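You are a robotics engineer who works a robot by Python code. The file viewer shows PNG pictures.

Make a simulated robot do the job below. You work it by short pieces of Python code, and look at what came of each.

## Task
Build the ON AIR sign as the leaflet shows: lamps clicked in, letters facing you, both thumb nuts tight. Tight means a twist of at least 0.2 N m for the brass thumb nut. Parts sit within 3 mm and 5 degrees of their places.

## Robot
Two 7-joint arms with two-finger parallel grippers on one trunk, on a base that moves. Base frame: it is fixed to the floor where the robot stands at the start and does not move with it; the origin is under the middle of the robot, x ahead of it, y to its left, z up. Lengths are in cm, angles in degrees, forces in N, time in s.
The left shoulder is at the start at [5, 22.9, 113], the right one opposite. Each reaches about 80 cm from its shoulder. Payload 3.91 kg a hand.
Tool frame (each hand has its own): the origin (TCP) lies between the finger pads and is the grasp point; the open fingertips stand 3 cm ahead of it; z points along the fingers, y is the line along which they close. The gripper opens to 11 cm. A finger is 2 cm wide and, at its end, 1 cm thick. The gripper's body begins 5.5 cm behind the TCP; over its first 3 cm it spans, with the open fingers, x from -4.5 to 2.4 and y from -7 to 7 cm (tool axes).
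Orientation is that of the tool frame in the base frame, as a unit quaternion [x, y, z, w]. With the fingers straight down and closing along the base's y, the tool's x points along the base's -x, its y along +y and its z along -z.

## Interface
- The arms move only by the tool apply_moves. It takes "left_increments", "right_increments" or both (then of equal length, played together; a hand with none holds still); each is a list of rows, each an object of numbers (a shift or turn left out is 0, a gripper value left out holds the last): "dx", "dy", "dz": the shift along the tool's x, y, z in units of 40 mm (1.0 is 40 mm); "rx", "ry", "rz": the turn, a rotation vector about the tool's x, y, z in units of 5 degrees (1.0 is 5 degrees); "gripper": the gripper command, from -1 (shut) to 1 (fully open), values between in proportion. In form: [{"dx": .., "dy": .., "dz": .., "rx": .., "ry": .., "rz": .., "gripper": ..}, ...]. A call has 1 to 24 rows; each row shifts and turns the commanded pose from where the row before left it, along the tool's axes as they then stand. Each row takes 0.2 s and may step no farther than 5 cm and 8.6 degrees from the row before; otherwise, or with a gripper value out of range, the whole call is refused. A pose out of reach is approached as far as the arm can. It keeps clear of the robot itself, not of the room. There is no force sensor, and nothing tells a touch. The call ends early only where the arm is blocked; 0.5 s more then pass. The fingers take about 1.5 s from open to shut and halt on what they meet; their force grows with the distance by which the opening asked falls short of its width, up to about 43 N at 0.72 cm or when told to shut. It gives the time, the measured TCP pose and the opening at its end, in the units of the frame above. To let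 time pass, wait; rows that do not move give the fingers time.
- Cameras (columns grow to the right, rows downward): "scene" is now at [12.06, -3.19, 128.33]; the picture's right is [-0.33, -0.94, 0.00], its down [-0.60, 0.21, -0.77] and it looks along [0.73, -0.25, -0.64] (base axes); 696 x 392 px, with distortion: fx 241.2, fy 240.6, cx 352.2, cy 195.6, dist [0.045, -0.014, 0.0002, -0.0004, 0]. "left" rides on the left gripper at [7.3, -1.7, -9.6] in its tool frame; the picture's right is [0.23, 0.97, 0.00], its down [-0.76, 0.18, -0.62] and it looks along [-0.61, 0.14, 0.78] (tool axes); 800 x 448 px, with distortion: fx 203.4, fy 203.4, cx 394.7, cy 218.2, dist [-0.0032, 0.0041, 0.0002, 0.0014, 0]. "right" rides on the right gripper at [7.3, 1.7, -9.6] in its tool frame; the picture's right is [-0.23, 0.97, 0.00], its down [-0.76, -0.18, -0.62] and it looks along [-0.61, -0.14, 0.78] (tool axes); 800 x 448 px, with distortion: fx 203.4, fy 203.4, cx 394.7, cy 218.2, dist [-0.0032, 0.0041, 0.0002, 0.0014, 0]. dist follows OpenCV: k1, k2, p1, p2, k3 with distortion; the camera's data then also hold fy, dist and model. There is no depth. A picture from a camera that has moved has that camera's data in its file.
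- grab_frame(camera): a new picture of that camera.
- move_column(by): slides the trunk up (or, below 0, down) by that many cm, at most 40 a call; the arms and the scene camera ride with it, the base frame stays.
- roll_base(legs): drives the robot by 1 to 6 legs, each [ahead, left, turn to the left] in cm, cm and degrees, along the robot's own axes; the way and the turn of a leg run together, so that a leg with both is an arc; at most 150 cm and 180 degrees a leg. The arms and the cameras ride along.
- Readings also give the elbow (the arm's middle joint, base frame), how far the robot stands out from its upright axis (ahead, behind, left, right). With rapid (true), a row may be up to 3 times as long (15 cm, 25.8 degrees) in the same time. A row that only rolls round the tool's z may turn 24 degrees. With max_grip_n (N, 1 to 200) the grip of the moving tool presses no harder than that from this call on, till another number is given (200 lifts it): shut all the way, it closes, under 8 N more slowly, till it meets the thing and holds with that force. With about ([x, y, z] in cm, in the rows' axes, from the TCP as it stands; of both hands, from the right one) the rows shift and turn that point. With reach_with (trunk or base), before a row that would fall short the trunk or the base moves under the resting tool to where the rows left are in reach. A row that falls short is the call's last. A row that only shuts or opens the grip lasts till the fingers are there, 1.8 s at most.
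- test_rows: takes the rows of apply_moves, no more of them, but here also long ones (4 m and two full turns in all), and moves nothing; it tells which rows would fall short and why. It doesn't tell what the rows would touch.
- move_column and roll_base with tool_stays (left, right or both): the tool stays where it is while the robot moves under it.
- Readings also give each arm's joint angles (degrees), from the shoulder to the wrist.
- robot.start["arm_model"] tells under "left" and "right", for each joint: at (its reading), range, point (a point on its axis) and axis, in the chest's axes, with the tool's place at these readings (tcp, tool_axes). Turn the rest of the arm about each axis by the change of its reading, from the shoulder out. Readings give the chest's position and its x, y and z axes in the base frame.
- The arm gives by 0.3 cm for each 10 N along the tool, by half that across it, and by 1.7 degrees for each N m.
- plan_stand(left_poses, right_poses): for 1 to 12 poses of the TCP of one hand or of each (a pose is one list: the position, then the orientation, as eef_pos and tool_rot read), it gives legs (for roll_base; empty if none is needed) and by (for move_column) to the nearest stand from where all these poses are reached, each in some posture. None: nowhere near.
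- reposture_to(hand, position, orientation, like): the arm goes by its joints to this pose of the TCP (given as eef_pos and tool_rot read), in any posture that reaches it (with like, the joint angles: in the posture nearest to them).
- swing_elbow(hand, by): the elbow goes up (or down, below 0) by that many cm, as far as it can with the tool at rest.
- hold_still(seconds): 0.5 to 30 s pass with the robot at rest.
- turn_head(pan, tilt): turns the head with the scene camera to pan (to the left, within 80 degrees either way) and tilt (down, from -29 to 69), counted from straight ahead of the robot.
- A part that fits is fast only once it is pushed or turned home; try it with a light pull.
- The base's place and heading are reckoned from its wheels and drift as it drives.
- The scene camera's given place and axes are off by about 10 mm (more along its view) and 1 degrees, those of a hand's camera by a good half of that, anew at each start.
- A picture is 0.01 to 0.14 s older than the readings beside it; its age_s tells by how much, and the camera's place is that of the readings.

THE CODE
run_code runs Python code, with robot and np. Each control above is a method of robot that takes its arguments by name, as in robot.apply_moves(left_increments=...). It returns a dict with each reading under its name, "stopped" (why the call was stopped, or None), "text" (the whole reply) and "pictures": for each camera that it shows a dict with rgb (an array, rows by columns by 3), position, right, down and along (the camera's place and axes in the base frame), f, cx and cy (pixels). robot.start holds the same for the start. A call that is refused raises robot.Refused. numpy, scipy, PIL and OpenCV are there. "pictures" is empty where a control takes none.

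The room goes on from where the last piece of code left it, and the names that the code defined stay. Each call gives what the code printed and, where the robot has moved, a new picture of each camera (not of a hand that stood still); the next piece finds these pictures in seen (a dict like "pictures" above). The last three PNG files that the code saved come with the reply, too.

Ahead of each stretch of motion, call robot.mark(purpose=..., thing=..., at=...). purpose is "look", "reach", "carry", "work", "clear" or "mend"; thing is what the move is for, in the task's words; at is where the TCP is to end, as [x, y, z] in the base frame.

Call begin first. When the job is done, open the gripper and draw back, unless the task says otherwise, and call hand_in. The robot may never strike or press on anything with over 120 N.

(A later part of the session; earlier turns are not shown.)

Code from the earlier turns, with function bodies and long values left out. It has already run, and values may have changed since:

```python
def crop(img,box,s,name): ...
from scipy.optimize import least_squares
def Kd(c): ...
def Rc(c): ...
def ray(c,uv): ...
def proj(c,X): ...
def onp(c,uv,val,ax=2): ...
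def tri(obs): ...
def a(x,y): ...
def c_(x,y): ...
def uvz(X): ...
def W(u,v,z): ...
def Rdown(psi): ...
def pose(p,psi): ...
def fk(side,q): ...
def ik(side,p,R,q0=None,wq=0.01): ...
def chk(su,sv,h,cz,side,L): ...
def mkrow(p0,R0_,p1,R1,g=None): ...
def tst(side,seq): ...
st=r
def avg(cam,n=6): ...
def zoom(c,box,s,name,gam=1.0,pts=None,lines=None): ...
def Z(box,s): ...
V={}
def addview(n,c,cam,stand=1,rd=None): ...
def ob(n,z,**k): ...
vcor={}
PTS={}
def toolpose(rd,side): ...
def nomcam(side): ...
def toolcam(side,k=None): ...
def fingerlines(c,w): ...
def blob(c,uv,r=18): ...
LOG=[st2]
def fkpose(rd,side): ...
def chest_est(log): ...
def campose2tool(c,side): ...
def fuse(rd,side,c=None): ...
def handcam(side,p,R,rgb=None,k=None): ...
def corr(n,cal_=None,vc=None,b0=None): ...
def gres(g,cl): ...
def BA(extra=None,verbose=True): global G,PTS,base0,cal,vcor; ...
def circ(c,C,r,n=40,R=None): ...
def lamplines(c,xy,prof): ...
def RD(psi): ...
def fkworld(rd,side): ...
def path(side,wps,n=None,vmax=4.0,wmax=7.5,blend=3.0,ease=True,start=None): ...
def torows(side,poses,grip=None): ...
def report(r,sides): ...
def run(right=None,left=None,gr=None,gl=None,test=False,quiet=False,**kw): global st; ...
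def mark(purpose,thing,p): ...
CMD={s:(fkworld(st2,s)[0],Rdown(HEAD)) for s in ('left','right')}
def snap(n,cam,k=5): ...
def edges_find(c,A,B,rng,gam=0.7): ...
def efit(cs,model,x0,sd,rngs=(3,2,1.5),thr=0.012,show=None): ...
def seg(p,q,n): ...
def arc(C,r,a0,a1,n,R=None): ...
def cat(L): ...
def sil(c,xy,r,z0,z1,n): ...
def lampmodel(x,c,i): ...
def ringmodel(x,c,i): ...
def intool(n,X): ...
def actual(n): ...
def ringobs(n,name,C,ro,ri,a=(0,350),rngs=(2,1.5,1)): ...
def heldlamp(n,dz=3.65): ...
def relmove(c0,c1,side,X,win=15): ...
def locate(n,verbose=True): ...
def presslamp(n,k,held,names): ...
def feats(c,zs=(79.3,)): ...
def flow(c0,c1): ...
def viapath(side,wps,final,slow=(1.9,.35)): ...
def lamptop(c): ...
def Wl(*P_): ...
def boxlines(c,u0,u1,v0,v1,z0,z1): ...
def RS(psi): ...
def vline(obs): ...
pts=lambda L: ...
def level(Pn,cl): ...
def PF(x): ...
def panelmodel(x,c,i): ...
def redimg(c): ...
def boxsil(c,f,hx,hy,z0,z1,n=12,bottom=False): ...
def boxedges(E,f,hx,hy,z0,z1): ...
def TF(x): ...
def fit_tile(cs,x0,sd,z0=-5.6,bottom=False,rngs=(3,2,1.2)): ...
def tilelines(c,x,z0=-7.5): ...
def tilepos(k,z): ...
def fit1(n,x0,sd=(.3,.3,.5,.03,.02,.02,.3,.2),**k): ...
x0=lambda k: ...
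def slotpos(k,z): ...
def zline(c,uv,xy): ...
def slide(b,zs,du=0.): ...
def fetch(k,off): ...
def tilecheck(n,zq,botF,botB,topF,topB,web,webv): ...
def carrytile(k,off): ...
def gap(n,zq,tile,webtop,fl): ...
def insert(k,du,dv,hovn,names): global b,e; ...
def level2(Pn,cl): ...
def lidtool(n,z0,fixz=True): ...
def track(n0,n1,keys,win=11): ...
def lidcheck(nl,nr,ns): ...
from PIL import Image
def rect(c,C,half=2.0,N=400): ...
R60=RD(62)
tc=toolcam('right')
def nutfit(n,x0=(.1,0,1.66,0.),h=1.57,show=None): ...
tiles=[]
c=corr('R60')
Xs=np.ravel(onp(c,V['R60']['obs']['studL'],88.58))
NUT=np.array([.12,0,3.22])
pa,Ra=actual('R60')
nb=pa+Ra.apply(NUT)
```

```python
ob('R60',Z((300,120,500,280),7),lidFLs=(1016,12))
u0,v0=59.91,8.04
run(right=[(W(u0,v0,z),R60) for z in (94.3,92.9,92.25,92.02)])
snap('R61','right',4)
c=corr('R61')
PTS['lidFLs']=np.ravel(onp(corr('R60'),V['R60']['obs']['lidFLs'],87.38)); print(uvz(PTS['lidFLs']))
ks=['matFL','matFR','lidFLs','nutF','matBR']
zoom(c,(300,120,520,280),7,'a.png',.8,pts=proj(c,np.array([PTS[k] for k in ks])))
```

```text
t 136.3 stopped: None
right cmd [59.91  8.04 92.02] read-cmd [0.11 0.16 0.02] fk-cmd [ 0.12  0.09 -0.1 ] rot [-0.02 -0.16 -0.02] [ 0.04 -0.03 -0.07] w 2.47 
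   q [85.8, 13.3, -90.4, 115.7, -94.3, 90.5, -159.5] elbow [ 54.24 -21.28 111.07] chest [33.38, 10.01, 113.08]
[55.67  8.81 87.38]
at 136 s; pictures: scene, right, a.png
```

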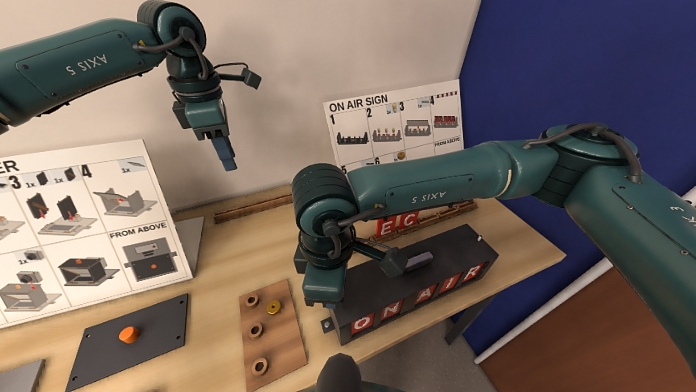

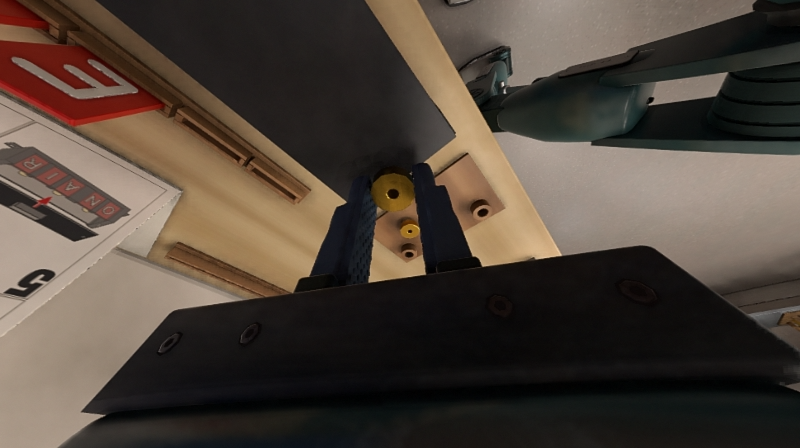

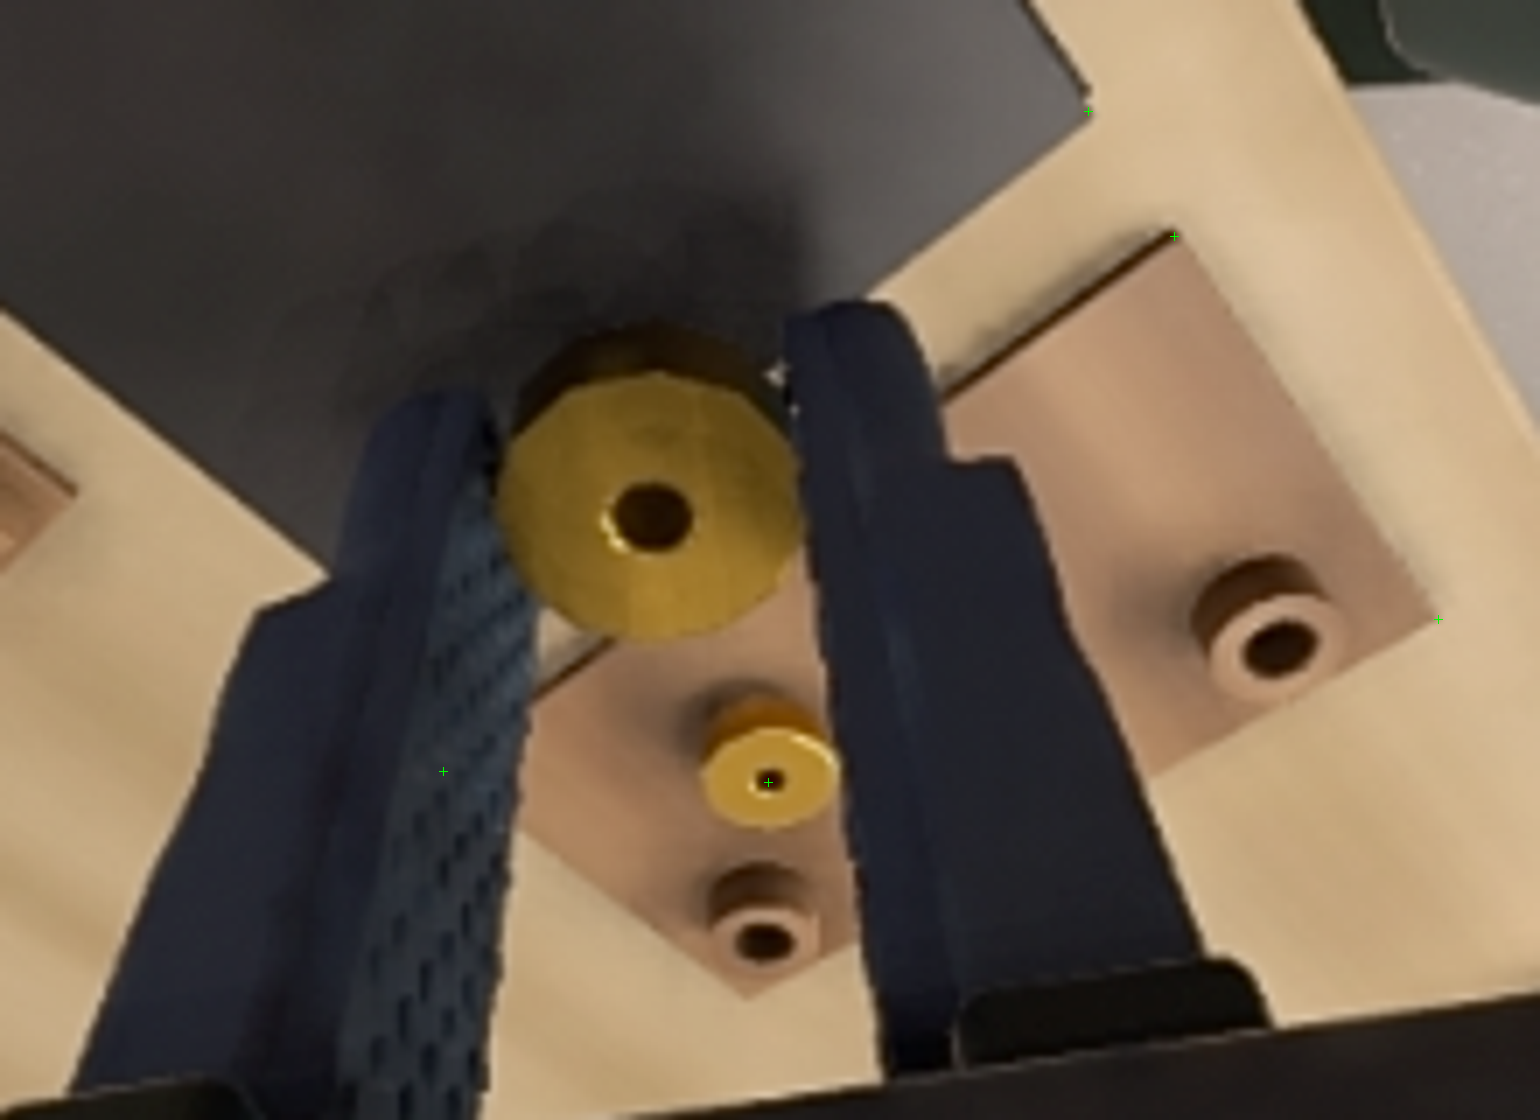

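```python
LZ=87.38
def lidmodel(x):
    # front u at v=8 and v=-24, back u likewise, left v, right v
    return dict(F=(W(x[0],8,LZ),W(x[1],-24,LZ)),B=(W(x[2],8,LZ),W(x[3],-24,LZ)))
def lidedges(n,segs,rng=2.5):
    c=corr(n); out={}
    for k,(a,b) in segs.items():
        uv,nr,s=edges_find(c,*seg(a,b,12),rng)
        X=np.array([uvz(np.ravel(onp(c,q,LZ))) for q in uv]); out[k]=(X,s)
        ax=0 if k in 'FB' else 1
        print(n,k,np.round(X[:,ax],2),'s',np.round(np.median(s),3))
    return out
ob('R61',Z((300,120,520,280),7),lidFLs=(1092,113),matFR=(1173,234),matFL=(1438,620),nutF=(769,780))
locate('R61')
SG=dict(F=(W(55.67,8,LZ),W(55.7,2,LZ)),B=(W(64.35,5.5,LZ),W(64.4,-6,LZ)),L=(W(56,8.85,LZ),W(57.6,8.85,LZ)))
lidedges('R60',SG); lidedges('R61',SG)
pa,Ra=actual('R61'); nb=pa+Ra.apply(NUT); print('nut bottom',uvz(nb),'stud-nut',uvz(Xs-nb),'act-cmd',uvz(pa-CMD['right'][0]))
```

```text
R61 corr [ 0.01 -0.02  0.02] [ 0.04 -0.01  0.03] res {'lidFLs': [-0.2, -0.1], 'matFR': [0.3, 0.3], 'matFL': [0.0, -0.2], 'nutF': [-0.0, 0.2]}
R60 F [55.57 55.58 55.59 55.64 55.66 55.67 55.67 55.67 55.68 55.68 55.68 55.69] s 0.248
R60 B [64.48 64.47 64.49 64.49 64.49 64.5  64.51 64.51 64.51 64.52 64.51 64.52] s 0.275
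R60 L [8.88 8.88 8.88 8.88 8.88 8.88 8.88 8.88 8.88 8.88 8.88 8.88] s 0.25
R61 F [55.58 55.58 55.59 55.63 55.66 55.67 55.67 55.68 55.68 55.69 55.69 55.69] s 0.277
R61 B [64.39 64.4  64.4  64.41 64.42 64.42 64.43 64.44 64.44 64.45 64.45 64.45] s 0.283
R61 L [8.88 8.88 8.88 8.88 8.88 8.88 8.88 8.88 8.88 8.89 8.88 8.88] s 0.26
nut bottom [60.04  8.04 88.73] stud-nut [-0.04 -0.01 -0.15] act-cmd [ 0.19  0.1  -0.07]
at 136 s; pictures: none, as the robot has not moved
```

```python
KS=['lidFLs','matFR','matFL','nutF']
cnt=[61]
def chk(ref,keys,k=3):
    cnt[0]+=1; n='R%d'%cnt[0]; snap(n,'right',k); track(ref,n,keys); locate(n,False)
    pa,Ra=actual(n); x,m=nutfit2(n); nb=pa+Ra.apply([x[0],x[1],x[2]+1.59])
    print(n,'act-cmd',uvz(pa-CMD['right'][0]),'nut in tool',x[:4],m,'nut bottom',uvz(nb)); return n,uvz(pa-CMD['right'][0]),uvz(nb)
def nutfit2(n,x0=(.12,0,1.63,0.),show=None,sdz=.05):
    return nutfit(n,x0,h=.9,show=show)
print(nutfit2('R61',show='b.png'))
u0,v0=59.88,8.03
for z in (91.55,91.2):
    run(right=[(W(u0,v0,z),R60)])
    n,d,nb=chk('R61',KS)
    if d[2]>0.06: break
```

```text
(array([ 0.12, -0.  ,  1.64,  0.25,  0.9 ,  0.32]), 0.11)
t 136.8 stopped: None
right cmd [59.88  8.03 91.55] read-cmd [ 0.17 -0.05  0.19] fk-cmd [0.11 0.12 0.03] rot [-0.02 -0.16 -0.02] [ 0.05  0.04 -0.04] w 2.47 
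   q [85.5, 13.3, -90.8, 115.7, -94.7, 90.2, -159.5] elbow [ 54.31 -21.38 110.85] chest [33.35, 10.02, 113.09]
R62 act-cmd [0.18 0.07 0.16] nut in tool [0.13 0.   1.63 0.51] 0.08 nut bottom [60.    7.99 88.49]
at 137 s; pictures: scene, b.png
```

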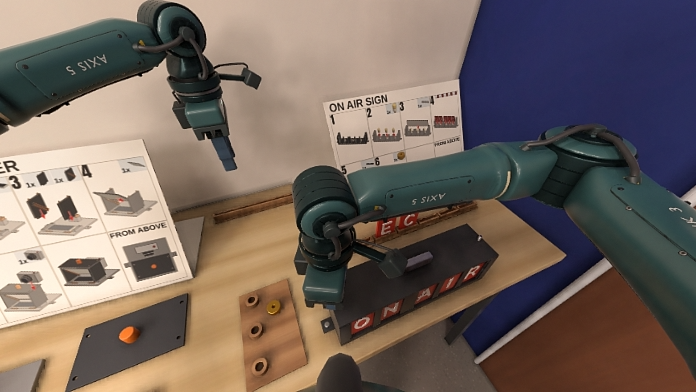

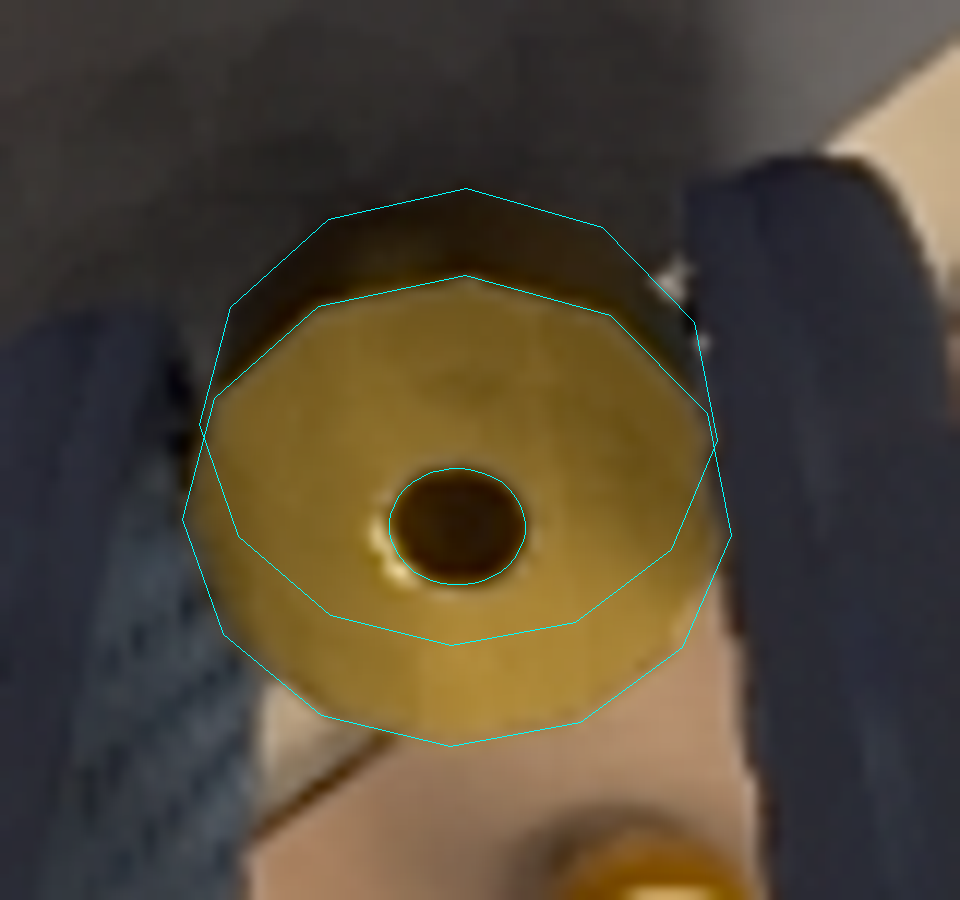

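```python
def turnposes(A,off,psi0,psi1,z0,z1,step=15.,ease=(.45,.5)):
    """A: (u,v) of the axis in command space, off: axis in the tool frame"""
    tot=abs(psi1-psi0); n=int(np.ceil(tot/step+(1-ease[0])+(1-ease[1])-1e-6)); w=np.ones(n); w[0]=ease[0]; w[-1]=ease[1]
    f=np.cumsum(w)/w.sum(); out=[]
    for t in f:
        R=RD(psi0+(psi1-psi0)*t); out.append((W(A[0],A[1],z0+(z1-z0)*t)-R.apply([off[0],off[1],0]),R))
    return out
A=uvz(CMD['right'][0]+R60.apply([.12,0,0]))[:2]; print(A)
ps=turnposes(A,(.12,0),62,-262,91.55,91.45,step=15)
print(len(ps))
rows=torows('right',ps)
print(robot.test_rows(right_increments=rows)['text'])
print(st["right joints allow a turn about the tool's z of"] if "right joints allow a turn about the tool's z of" in st else None)
```

```text
[59.82  7.92]
23
every row is in reach
[330.0, -10.0]
at 137 s; pictures: scene
```

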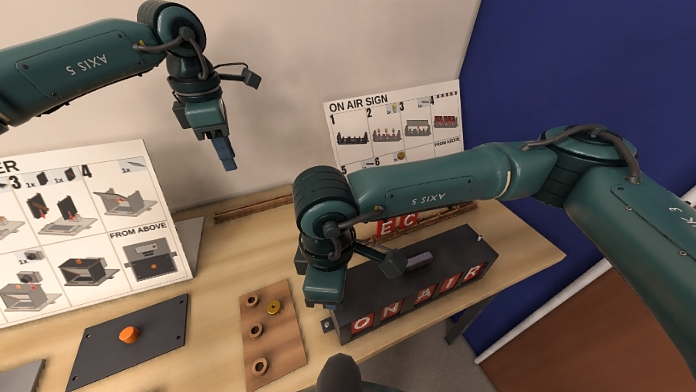

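```python
def roll(psi0,psi1,off=(0,0),step=18.,pre=[],post=[],**kw):
    """pure roll of the right hand about a point 'off' of the tool"""
    global st
    p,R=CMD['right']; Aw=p+R.apply([off[0],off[1],0])
    tot=psi0-psi1; n=int(np.ceil(abs(tot)/step+1-1e-6)); w=np.ones(n); w[0]=w[-1]=.5
    rows=pre+[{'rz':float(tot*x/w.sum()/5)} for x in w]+post
    if np.hypot(*off)>0: kw['about']=[float(off[0]),float(off[1]),0.]
    r=robot.apply_moves(right_increments=rows,**kw); st=r; LOG.append(r)
    R1=RD(psi1); CMD['right']=(Aw-R1.apply([off[0],off[1],0]),R1); report(r,['right'])
    if r['stopped']: print(r['text'])
    return r
print((RD(62).inv()*RD(52)).as_rotvec(degrees=True))
mark('work','brass thumb nut',CMD['right'][0])
try:
    roll(62,-262,(.12,0),step=16)
except robot.Refused as e:
    print('refused',e)
    run(right=ps,rapid=True)
snap('R63','right',4)
c=corr('R63')
zoom(c,(280,110,520,280),6,'a.png',.8,pts=proj(c,np.array([PTS[k] for k in KS+['matBR']])))
print(nutfit2('R63',show='b.png'))
```

```text
[ 0.  0. 10.]
t 141.5 stopped: None
right cmd [59.81  8.04 91.55] read-cmd [0.1  0.06 0.06] fk-cmd [ 0.06 -0.02  0.3 ] rot [0.07 0.09 0.1 ] [-0.02 -0.    0.08] w 2.47 
   q [74.6, 12.7, -80.8, 116.1, -101.2, 101.6, 163.0] elbow [ 53.32 -20.6  104.9 ] chest [33.4, 10.12, 112.97]
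(array([-0.05, -0.05,  1.96,  1.15,  1.01,  0.34]), 0.14)
at 141 s; pictures: scene, right, a.png, b.png
```

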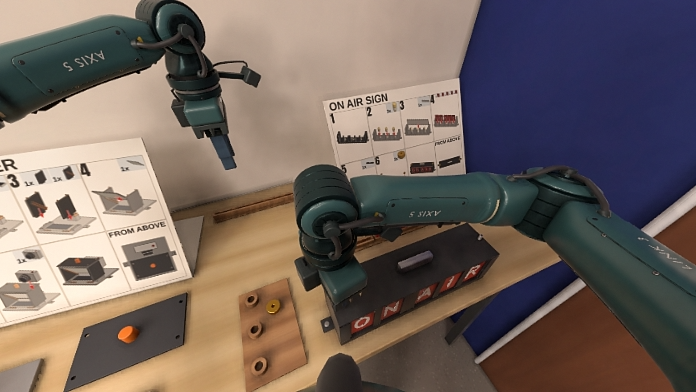

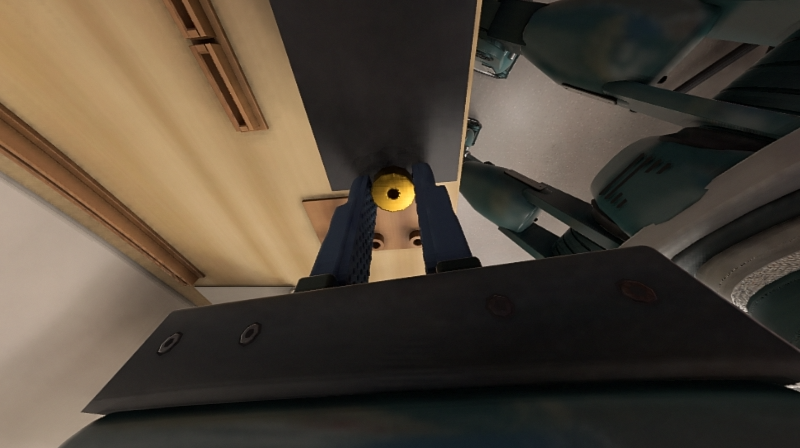

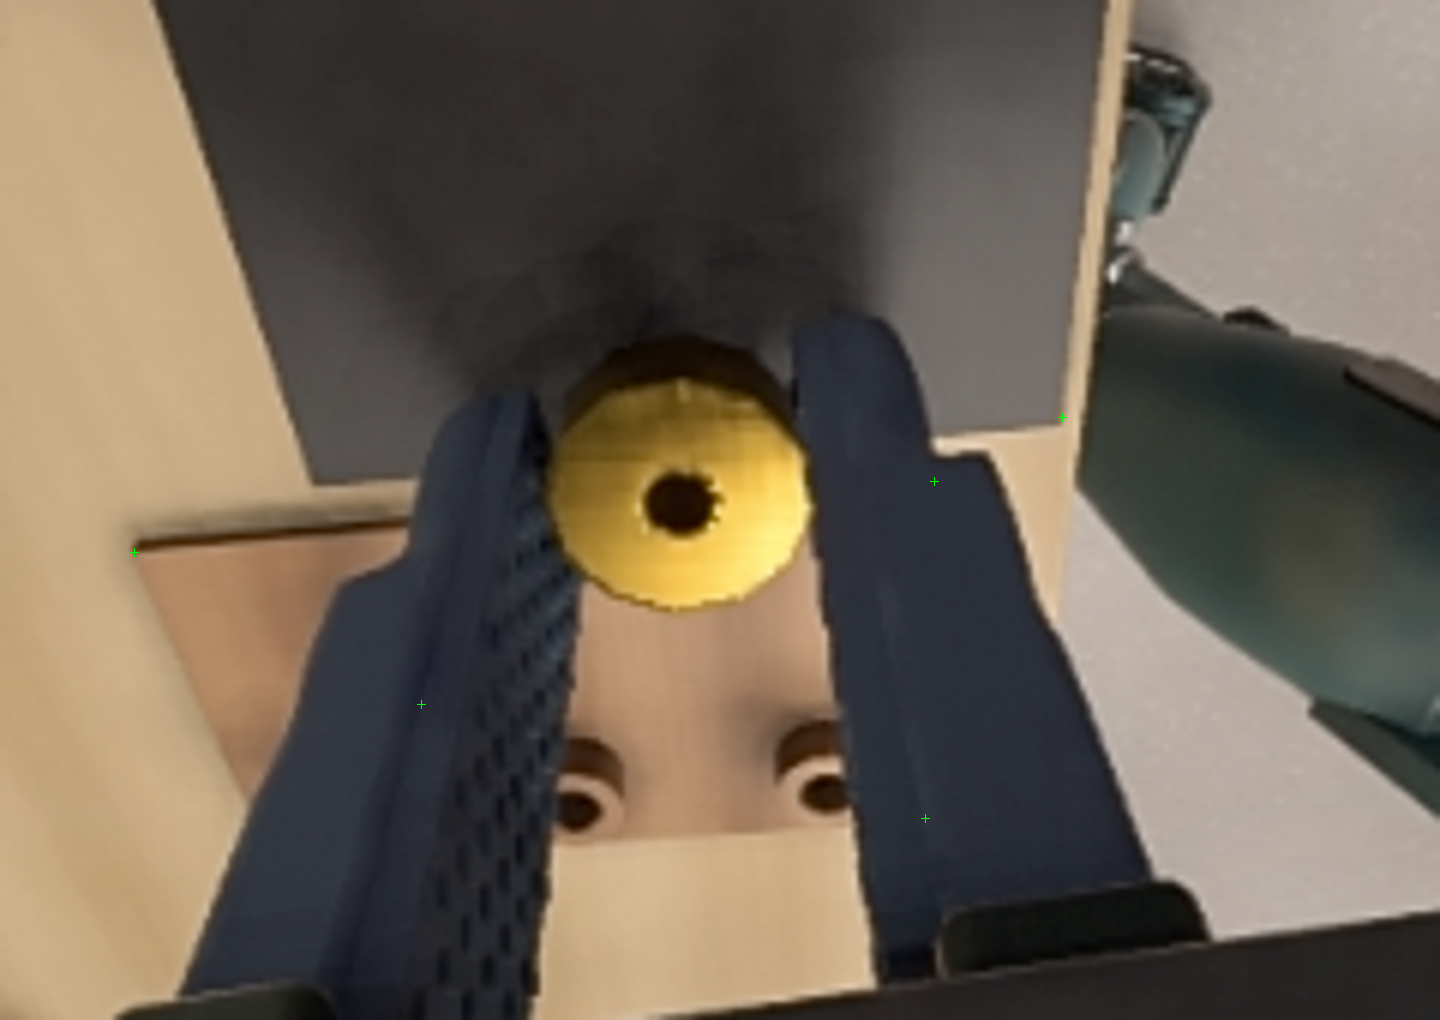

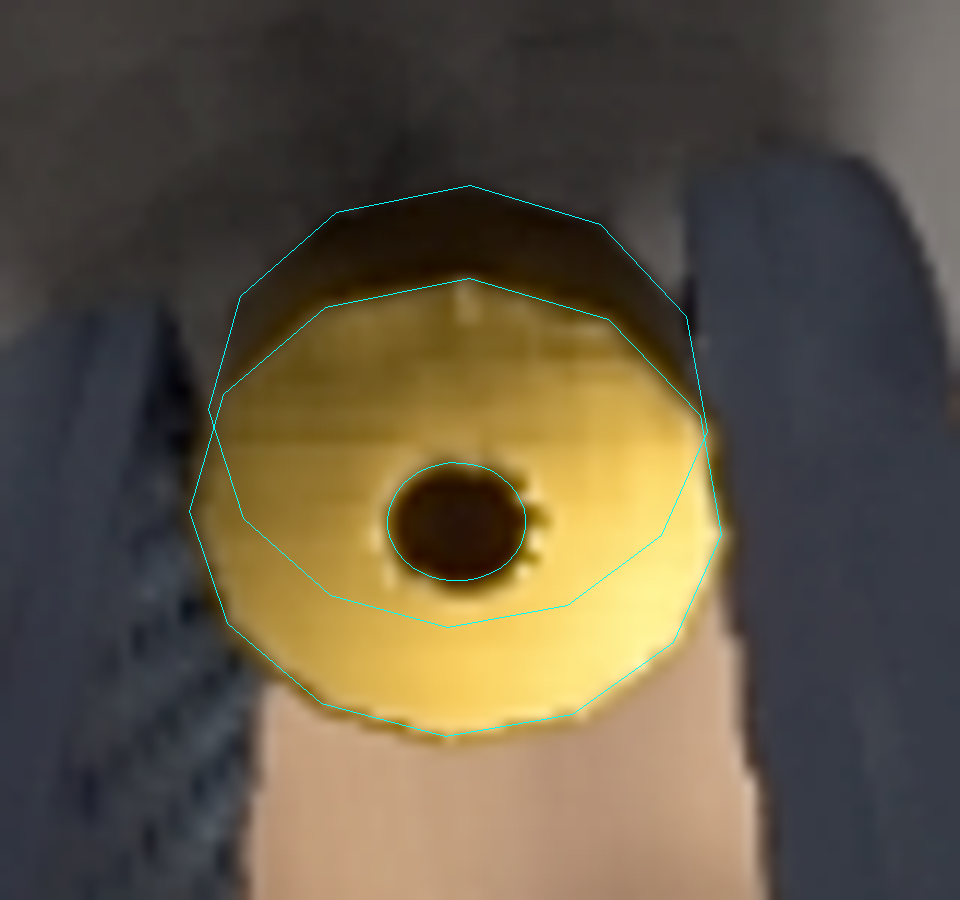

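```python
LIDM=dict(F=lambda v:55.665+(5.5-v)*.0070,B=lambda v:64.44+(5.5-v)*.0055,L=8.88,R=-24.62)
def lidloc(n,segs,rngs=(3,1.5),verbose=True,pk=None):
    """segs: list of (edge, from, to) along the lid's rim"""
    def S(e,a,b):
        if e in 'FB': return seg(W(LIDM[e](a),a,LZ),W(LIDM[e](b),b,LZ),14)
        return seg(W(a,LIDM[e],LZ),W(b,LIDM[e],LZ),7)
    P,Tn=cat([S(*s) for s in segs])[:2]
    ks=[k for k in V[n]['obs'] if k in PTS and (pk is None or k in pk)]
    w=vcor.get(n,np.zeros(6)).copy()
    for rng in rngs:
        uv,nr,s=edges_find(corr(n,vc={n:w}),P,Tn,rng)
        def f(w):
            c=corr(n,vc={n:w}); o=[((proj(c,P)-uv)*nr).sum(1)*(s>.02)/.4,w/np.array([.1]*3+[.08]*3)]
            if ks: o.append((proj(c,np.array([PTS[k] for k in ks]))-np.array([V[n]['obs'][k] for k in ks])).ravel()/.4)
            return np.concatenate(o)
        r=least_squares(f,w,loss='soft_l1'); w=r.x
    vcor[n]=w; pa,Ra=actual(n)
    if verbose: print(n,'corr',uvz(w[:3]),np.round(w[3:],2),'mad',np.round(np.median(np.abs(r.fun[:len(P)]))*.4,2),'tcp',uvz(pa),'act-cmd',uvz(pa-V[n]['cmd'][0]))
    return pa,Ra
S62=[('F',5,-1),('B',5.5,-6),('L',56,57.6)]
S98=[('F',5,-3),('B',7.5,-3),('L',56,57),('L',63.3,64.2)]
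ob('R63',Z((280,110,520,280),6),matBR=(134,553))
for n,s in (('R60',S62),('R61',S62),('R62',S62),('R63',S98)):
    pa,Ra=lidloc(n,s); print('   nut bottom',uvz(pa+Ra.apply(NUT)))
```

```text
R60 corr [-0.12 -0.04 -0.04] [ 0.06  0.   -0.  ] mad 0.03 tcp [60.08  8.12 95.41] act-cmd [ 0.13  0.09 -0.09]
   nut bottom [60.03  8.02 92.19]
R61 corr [ 0.02 -0.05  0.08] [0.01 0.   0.02] mad 0.02 tcp [60.1   8.12 92.01] act-cmd [ 0.19  0.08 -0.01]
   nut bottom [60.04  8.01 88.79]
R62 corr [-0.05  0.11  0.  ] [0.02 0.02 0.03] mad 0.03 tcp [60.06  8.11 91.71] act-cmd [0.18 0.08 0.16]
   nut bottom [60.01  8.01 88.49]
R63 corr [ 0.02 -0.07  0.03] [-0.01  0.03  0.1 ] mad 0.11 tcp [59.94  8.01 91.63] act-cmd [ 0.13 -0.04  0.08]
   nut bottom [59.95  7.89 88.41]
at 141 s; pictures: none, as the robot has not moved
```

```python
p,R=CMD['right']
run(right=[(p+[0,0,.32],R)])
snap('R64','right',4)
track('R63','R64',['matBR'])
pa,Ra=lidloc('R64',S98); print('   nut bottom',uvz(pa+Ra.apply(NUT)))
print(uvz(flow(corr('R63'),corr('R64'))[:3]))
a=np.array(zoom(V['R63']['c'],(320,150,470,230),9,None,.8)); b=np.array(zoom(V['R64']['c'],(320,150,470,230),9,None,.8))
Image.fromarray(np.vstack([a,b])).save('a.png')
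```

```text
t 141.9 stopped: None
right cmd [59.81  8.04 91.87] read-cmd [ 0.11  0.07 -0.13] fk-cmd [0.1  0.09 0.22] rot [-0.09  0.07  0.02] [-0.06  0.05  0.01] w 2.47 
   q [74.9, 12.4, -80.6, 115.9, -100.8, 101.8, 163.2] elbow [ 53.4  -20.81 105.19] chest [33.41, 10.12, 112.97]
R64 corr [-0.02 -0.01  0.04] [ 0.02  0.04 -0.02] mad 0.09 tcp [60.    8.08 91.89] act-cmd [0.19 0.04 0.02]
   nut bottom [60.01  7.96 88.67]
[-0.    0.03  0.19]
at 142 s; pictures: scene, a.png
```

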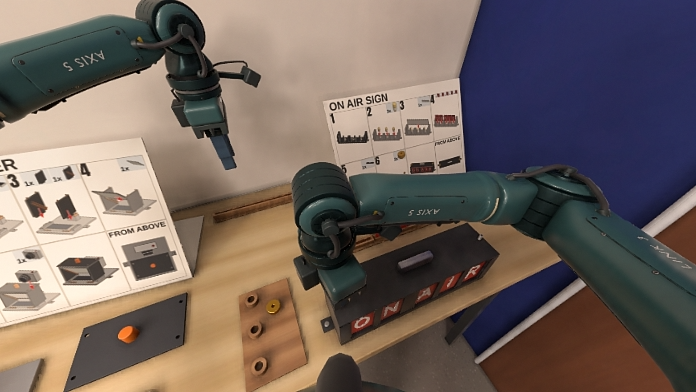

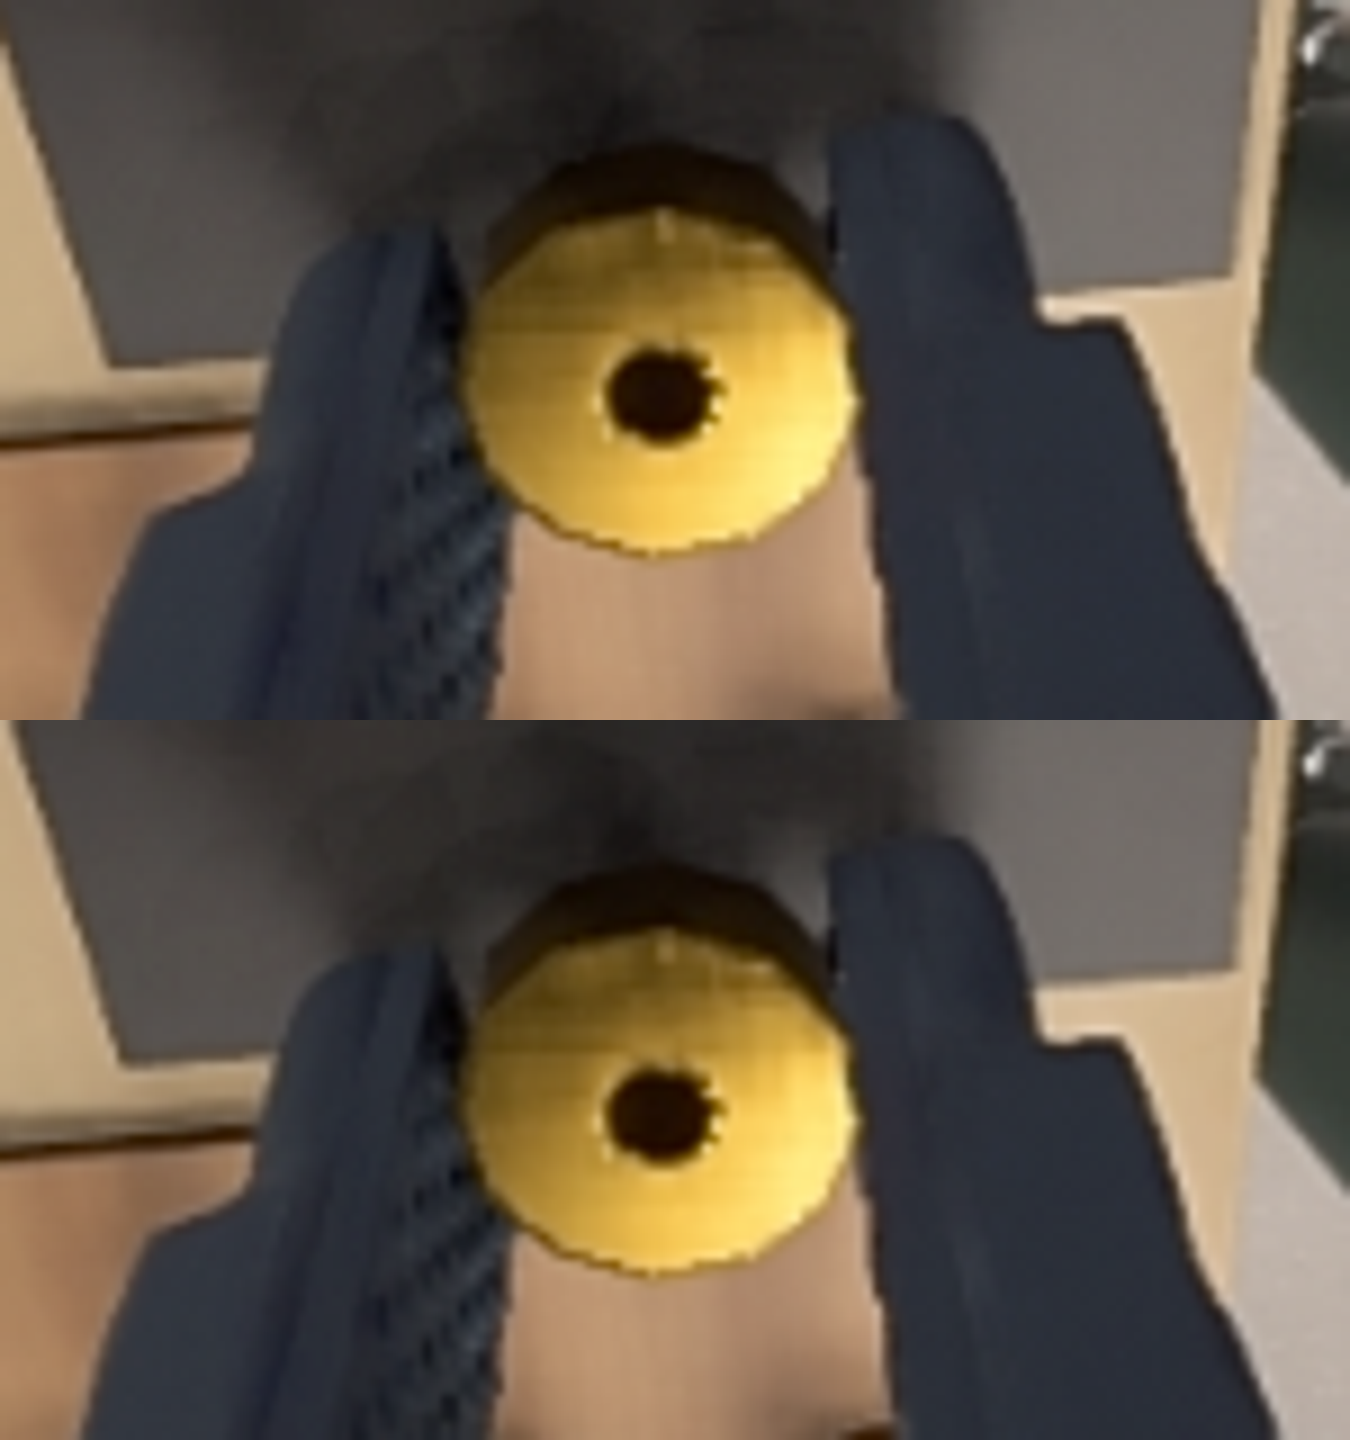

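```python
Z_=Z((230,70,520,290),5)
ob('R58',Z_,matFR=(728,114),matFL=(1379,409),screwL=(272,316))
locate('R58')
c=corr('R58')
rim=lambda c:[proj(c,np.array([W(LIDM['F'](v),v,LZ) for v in np.linspace(8.88,3,8)])),proj(c,np.array([W(u,8.88,LZ) for u in np.linspace(55.64,64.42,12)])),proj(c,np.array([W(LIDM['B'](v),v,LZ) for v in np.linspace(8.88,5,8)]))]
zoom(c,(0,0,290,290),4.5,'a.png',.6,lines=rim(c)+[circ(c,W(60.01,8.02,z),.3) for z in (87.38,88.48)]+[circ(c,W(60.01,8.02,88.58),.21)])
zoom(c,(0,160,130,245),11,'b.png',.8,lines=[circ(c,W(60.01,8.02,z),.3) for z in (87.38,88.48)]+[circ(c,W(60.01,8.02,88.58),.21)])
print(uvz(np.ravel(onp(corr('R60'),V['R60']['obs']['studL'],88.58))))
print(uvz(tri([corr('R58'),corr('R60')],[V['R58']['obs']['studL'],V['R60']['obs']['studL']])[0]))
```

```text
R58 corr [ 0.09 -0.01 -0.02] [0.01 0.04 0.03] res {'nutN': [0.1, 0.0], 'studL': [0.1, 0.0], 'nutF': [0.0, 0.0], 'matFR': [-0.5, 0.6], 'matFL': [0.4, -0.1], 'screwL': [-0.3, -0.8]}
[59.99  8.03 88.58]
Traceback (most recent call last):
  File "code110", line 9, in <module>
    print(uvz(tri([corr('R58'),corr('R60')],[V['R58']['obs']['studL'],V['R60']['obs']['studL']])[0]))
              ~~~^^^^^^^^^^^^^^^^^^^^^^^^^^^^^^^^^^^^^^^^^^^^^^^^^^^^^^^^^^^^^^^^^^^^^^^^^^^^^^^
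TypeError: tri() takes 1 positional argument but 2 were given
at 142 s; pictures: a.png, b.png
```

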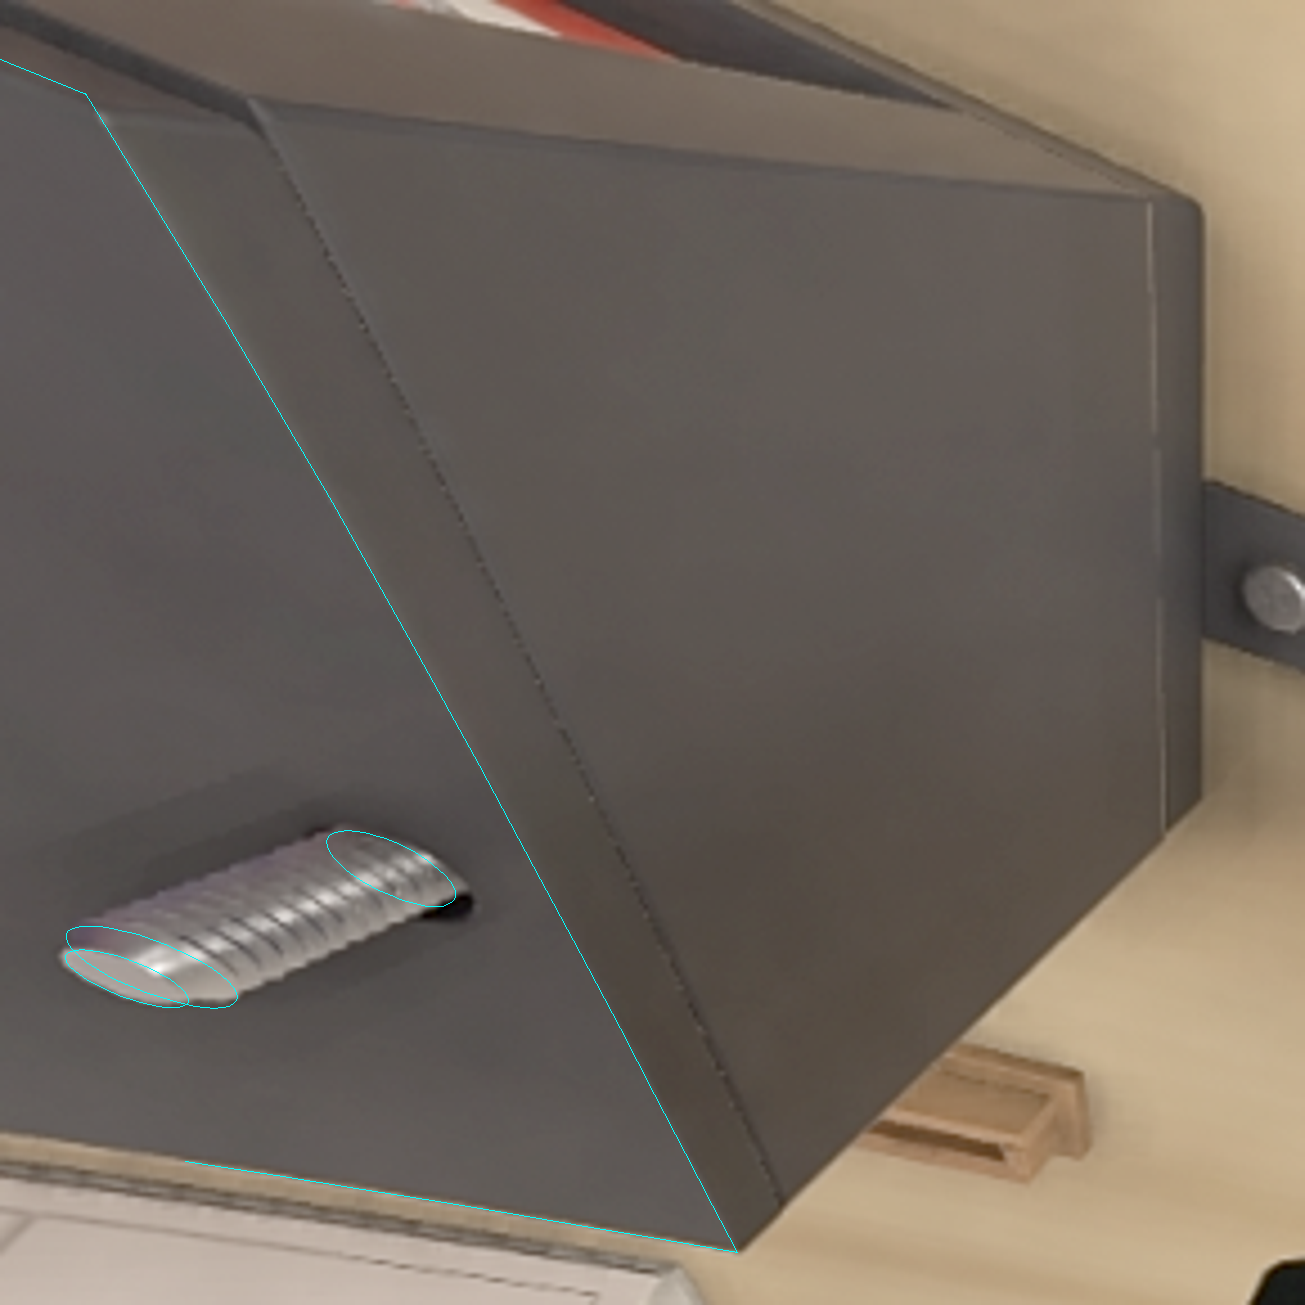

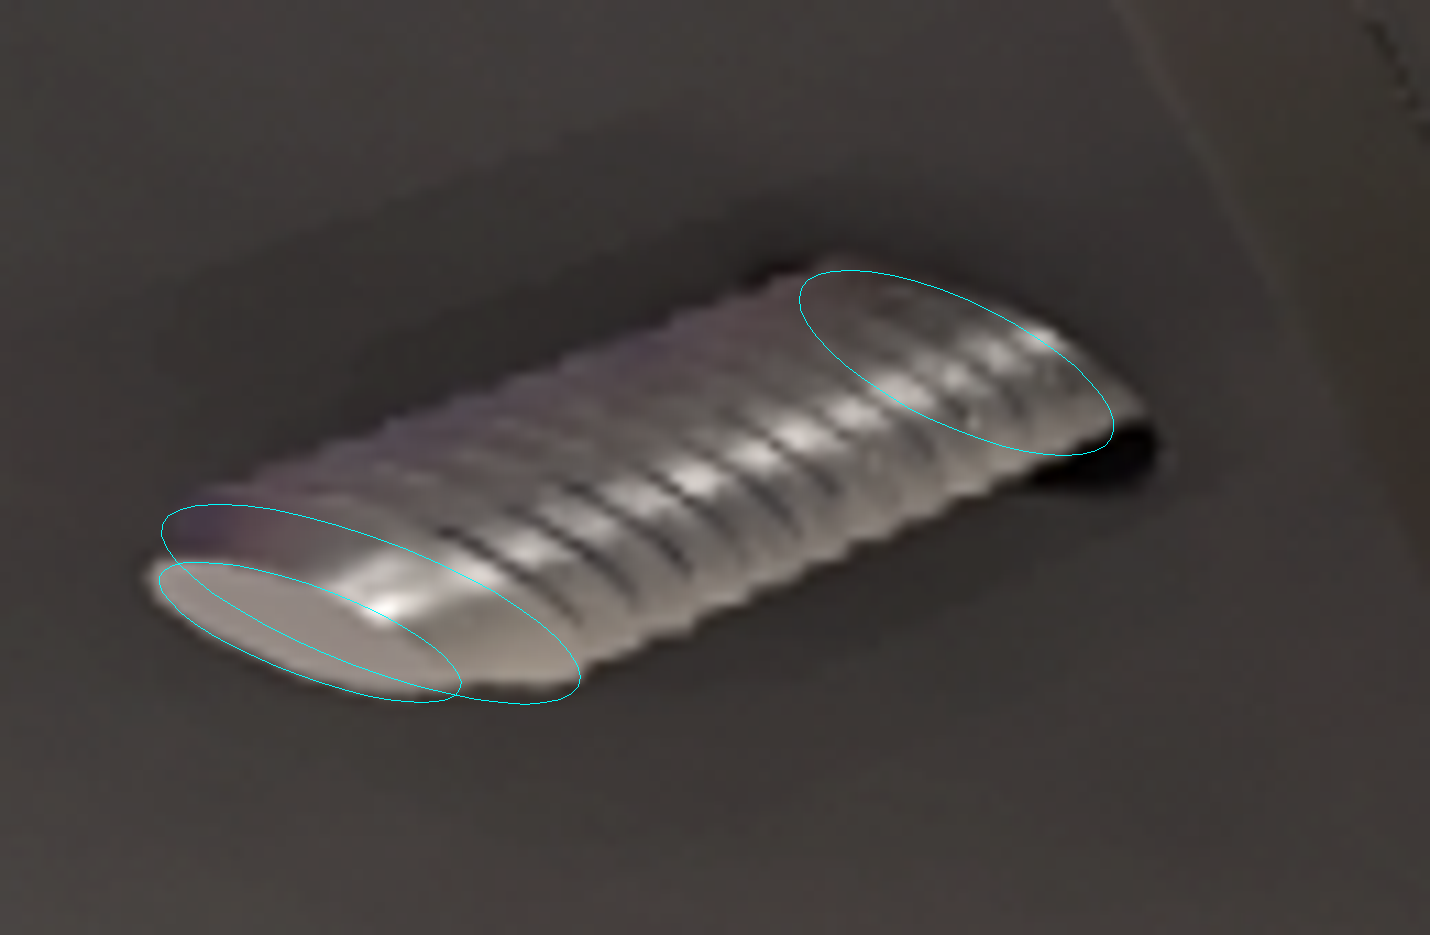

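```python
p,R=CMD['right']
mark('mend','brass thumb nut',W(59.79,8.1,91.3))
prev='R64'; cnt[0]=64
def chk2(segs,keys=[],k=3):
    global prev
    cnt[0]+=1; n='R%d'%cnt[0]; snap(n,'right',k)
    if keys: track(prev,n,keys)
    pa,Ra=lidloc(n,segs); nb=uvz(pa+Ra.apply(NUT)); print('   nut bottom',nb); prev=n
    return uvz(pa-CMD['right'][0]),nb
for z in (91.38,91.05,90.75):
    run(right=[(W(59.79,8.10,z),R)])
    d,nb=chk2(S98,['matBR'])
    if d[2]>0.17: break
a=np.array(zoom(V['R64']['c'],(320,150,470,230),9,None,.8)); b=np.array(zoom(V[prev]['c'],(320,150,470,230),9,None,.8))
Image.fromarray(np.vstack([a,b])).save('a.png')
```

```text
t 142.4 stopped: None
right cmd [59.79  8.1  91.38] read-cmd [0.11 0.06 0.08] fk-cmd [0.04 0.02 0.28] rot [-0.09  0.07  0.1 ] [-0.13  0.05  0.02] w 2.47 
   q [74.5, 12.5, -81.1, 116.0, -101.4, 101.5, 163.2] elbow [ 53.64 -20.63 105.12] chest [33.41, 10.1, 112.97]
R65 corr [-0.1  -0.04  0.04] [ 0.01  0.04 -0.  ] mad 0.08 tcp [59.9   8.12 91.49] act-cmd [0.11 0.02 0.11]
   nut bottom [59.91  8.   88.27]
t 142.9 stopped: None
right cmd [59.79  8.1  91.05] read-cmd [0.07 0.16 0.06] fk-cmd [-0.01  0.09  0.33] rot [0.07 0.09 0.1 ] [-0.04  0.05  0.12] w 2.47 
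   q [74.2, 12.5, -81.4, 116.0, -101.8, 101.2, 163.1] elbow [ 53.59 -20.52 104.8 ] chest [33.41, 10.11, 112.97]
R66 corr [-0.01 -0.11 -0.01] [-0.    0.01  0.05] mad 0.07 tcp [59.9   8.09 91.18] act-cmd [ 0.11 -0.01  0.13]
   nut bottom [59.91  7.97 87.96]
t 143.5 stopped: None
right cmd [59.79  8.1  90.75] read-cmd [0.2  0.13 0.11] fk-cmd [0.05 0.04 0.36] rot [0.  0.  0.1] [-0.12  0.01  0.13] w 2.47 
   q [74.0, 12.6, -81.7, 115.9, -102.2, 101.0, 162.9] elbow [ 53.07 -20.47 104.72] chest [33.41, 10.11, 112.97]
R67 corr [-0.03 -0.13  0.04] [ 0.    0.03 -0.02] mad 0.1 tcp [59.94  8.09 90.91] act-cmd [ 0.15 -0.01  0.16]
   nut bottom [59.95  7.96 87.69]
at 144 s; pictures: scene, right, a.png
```

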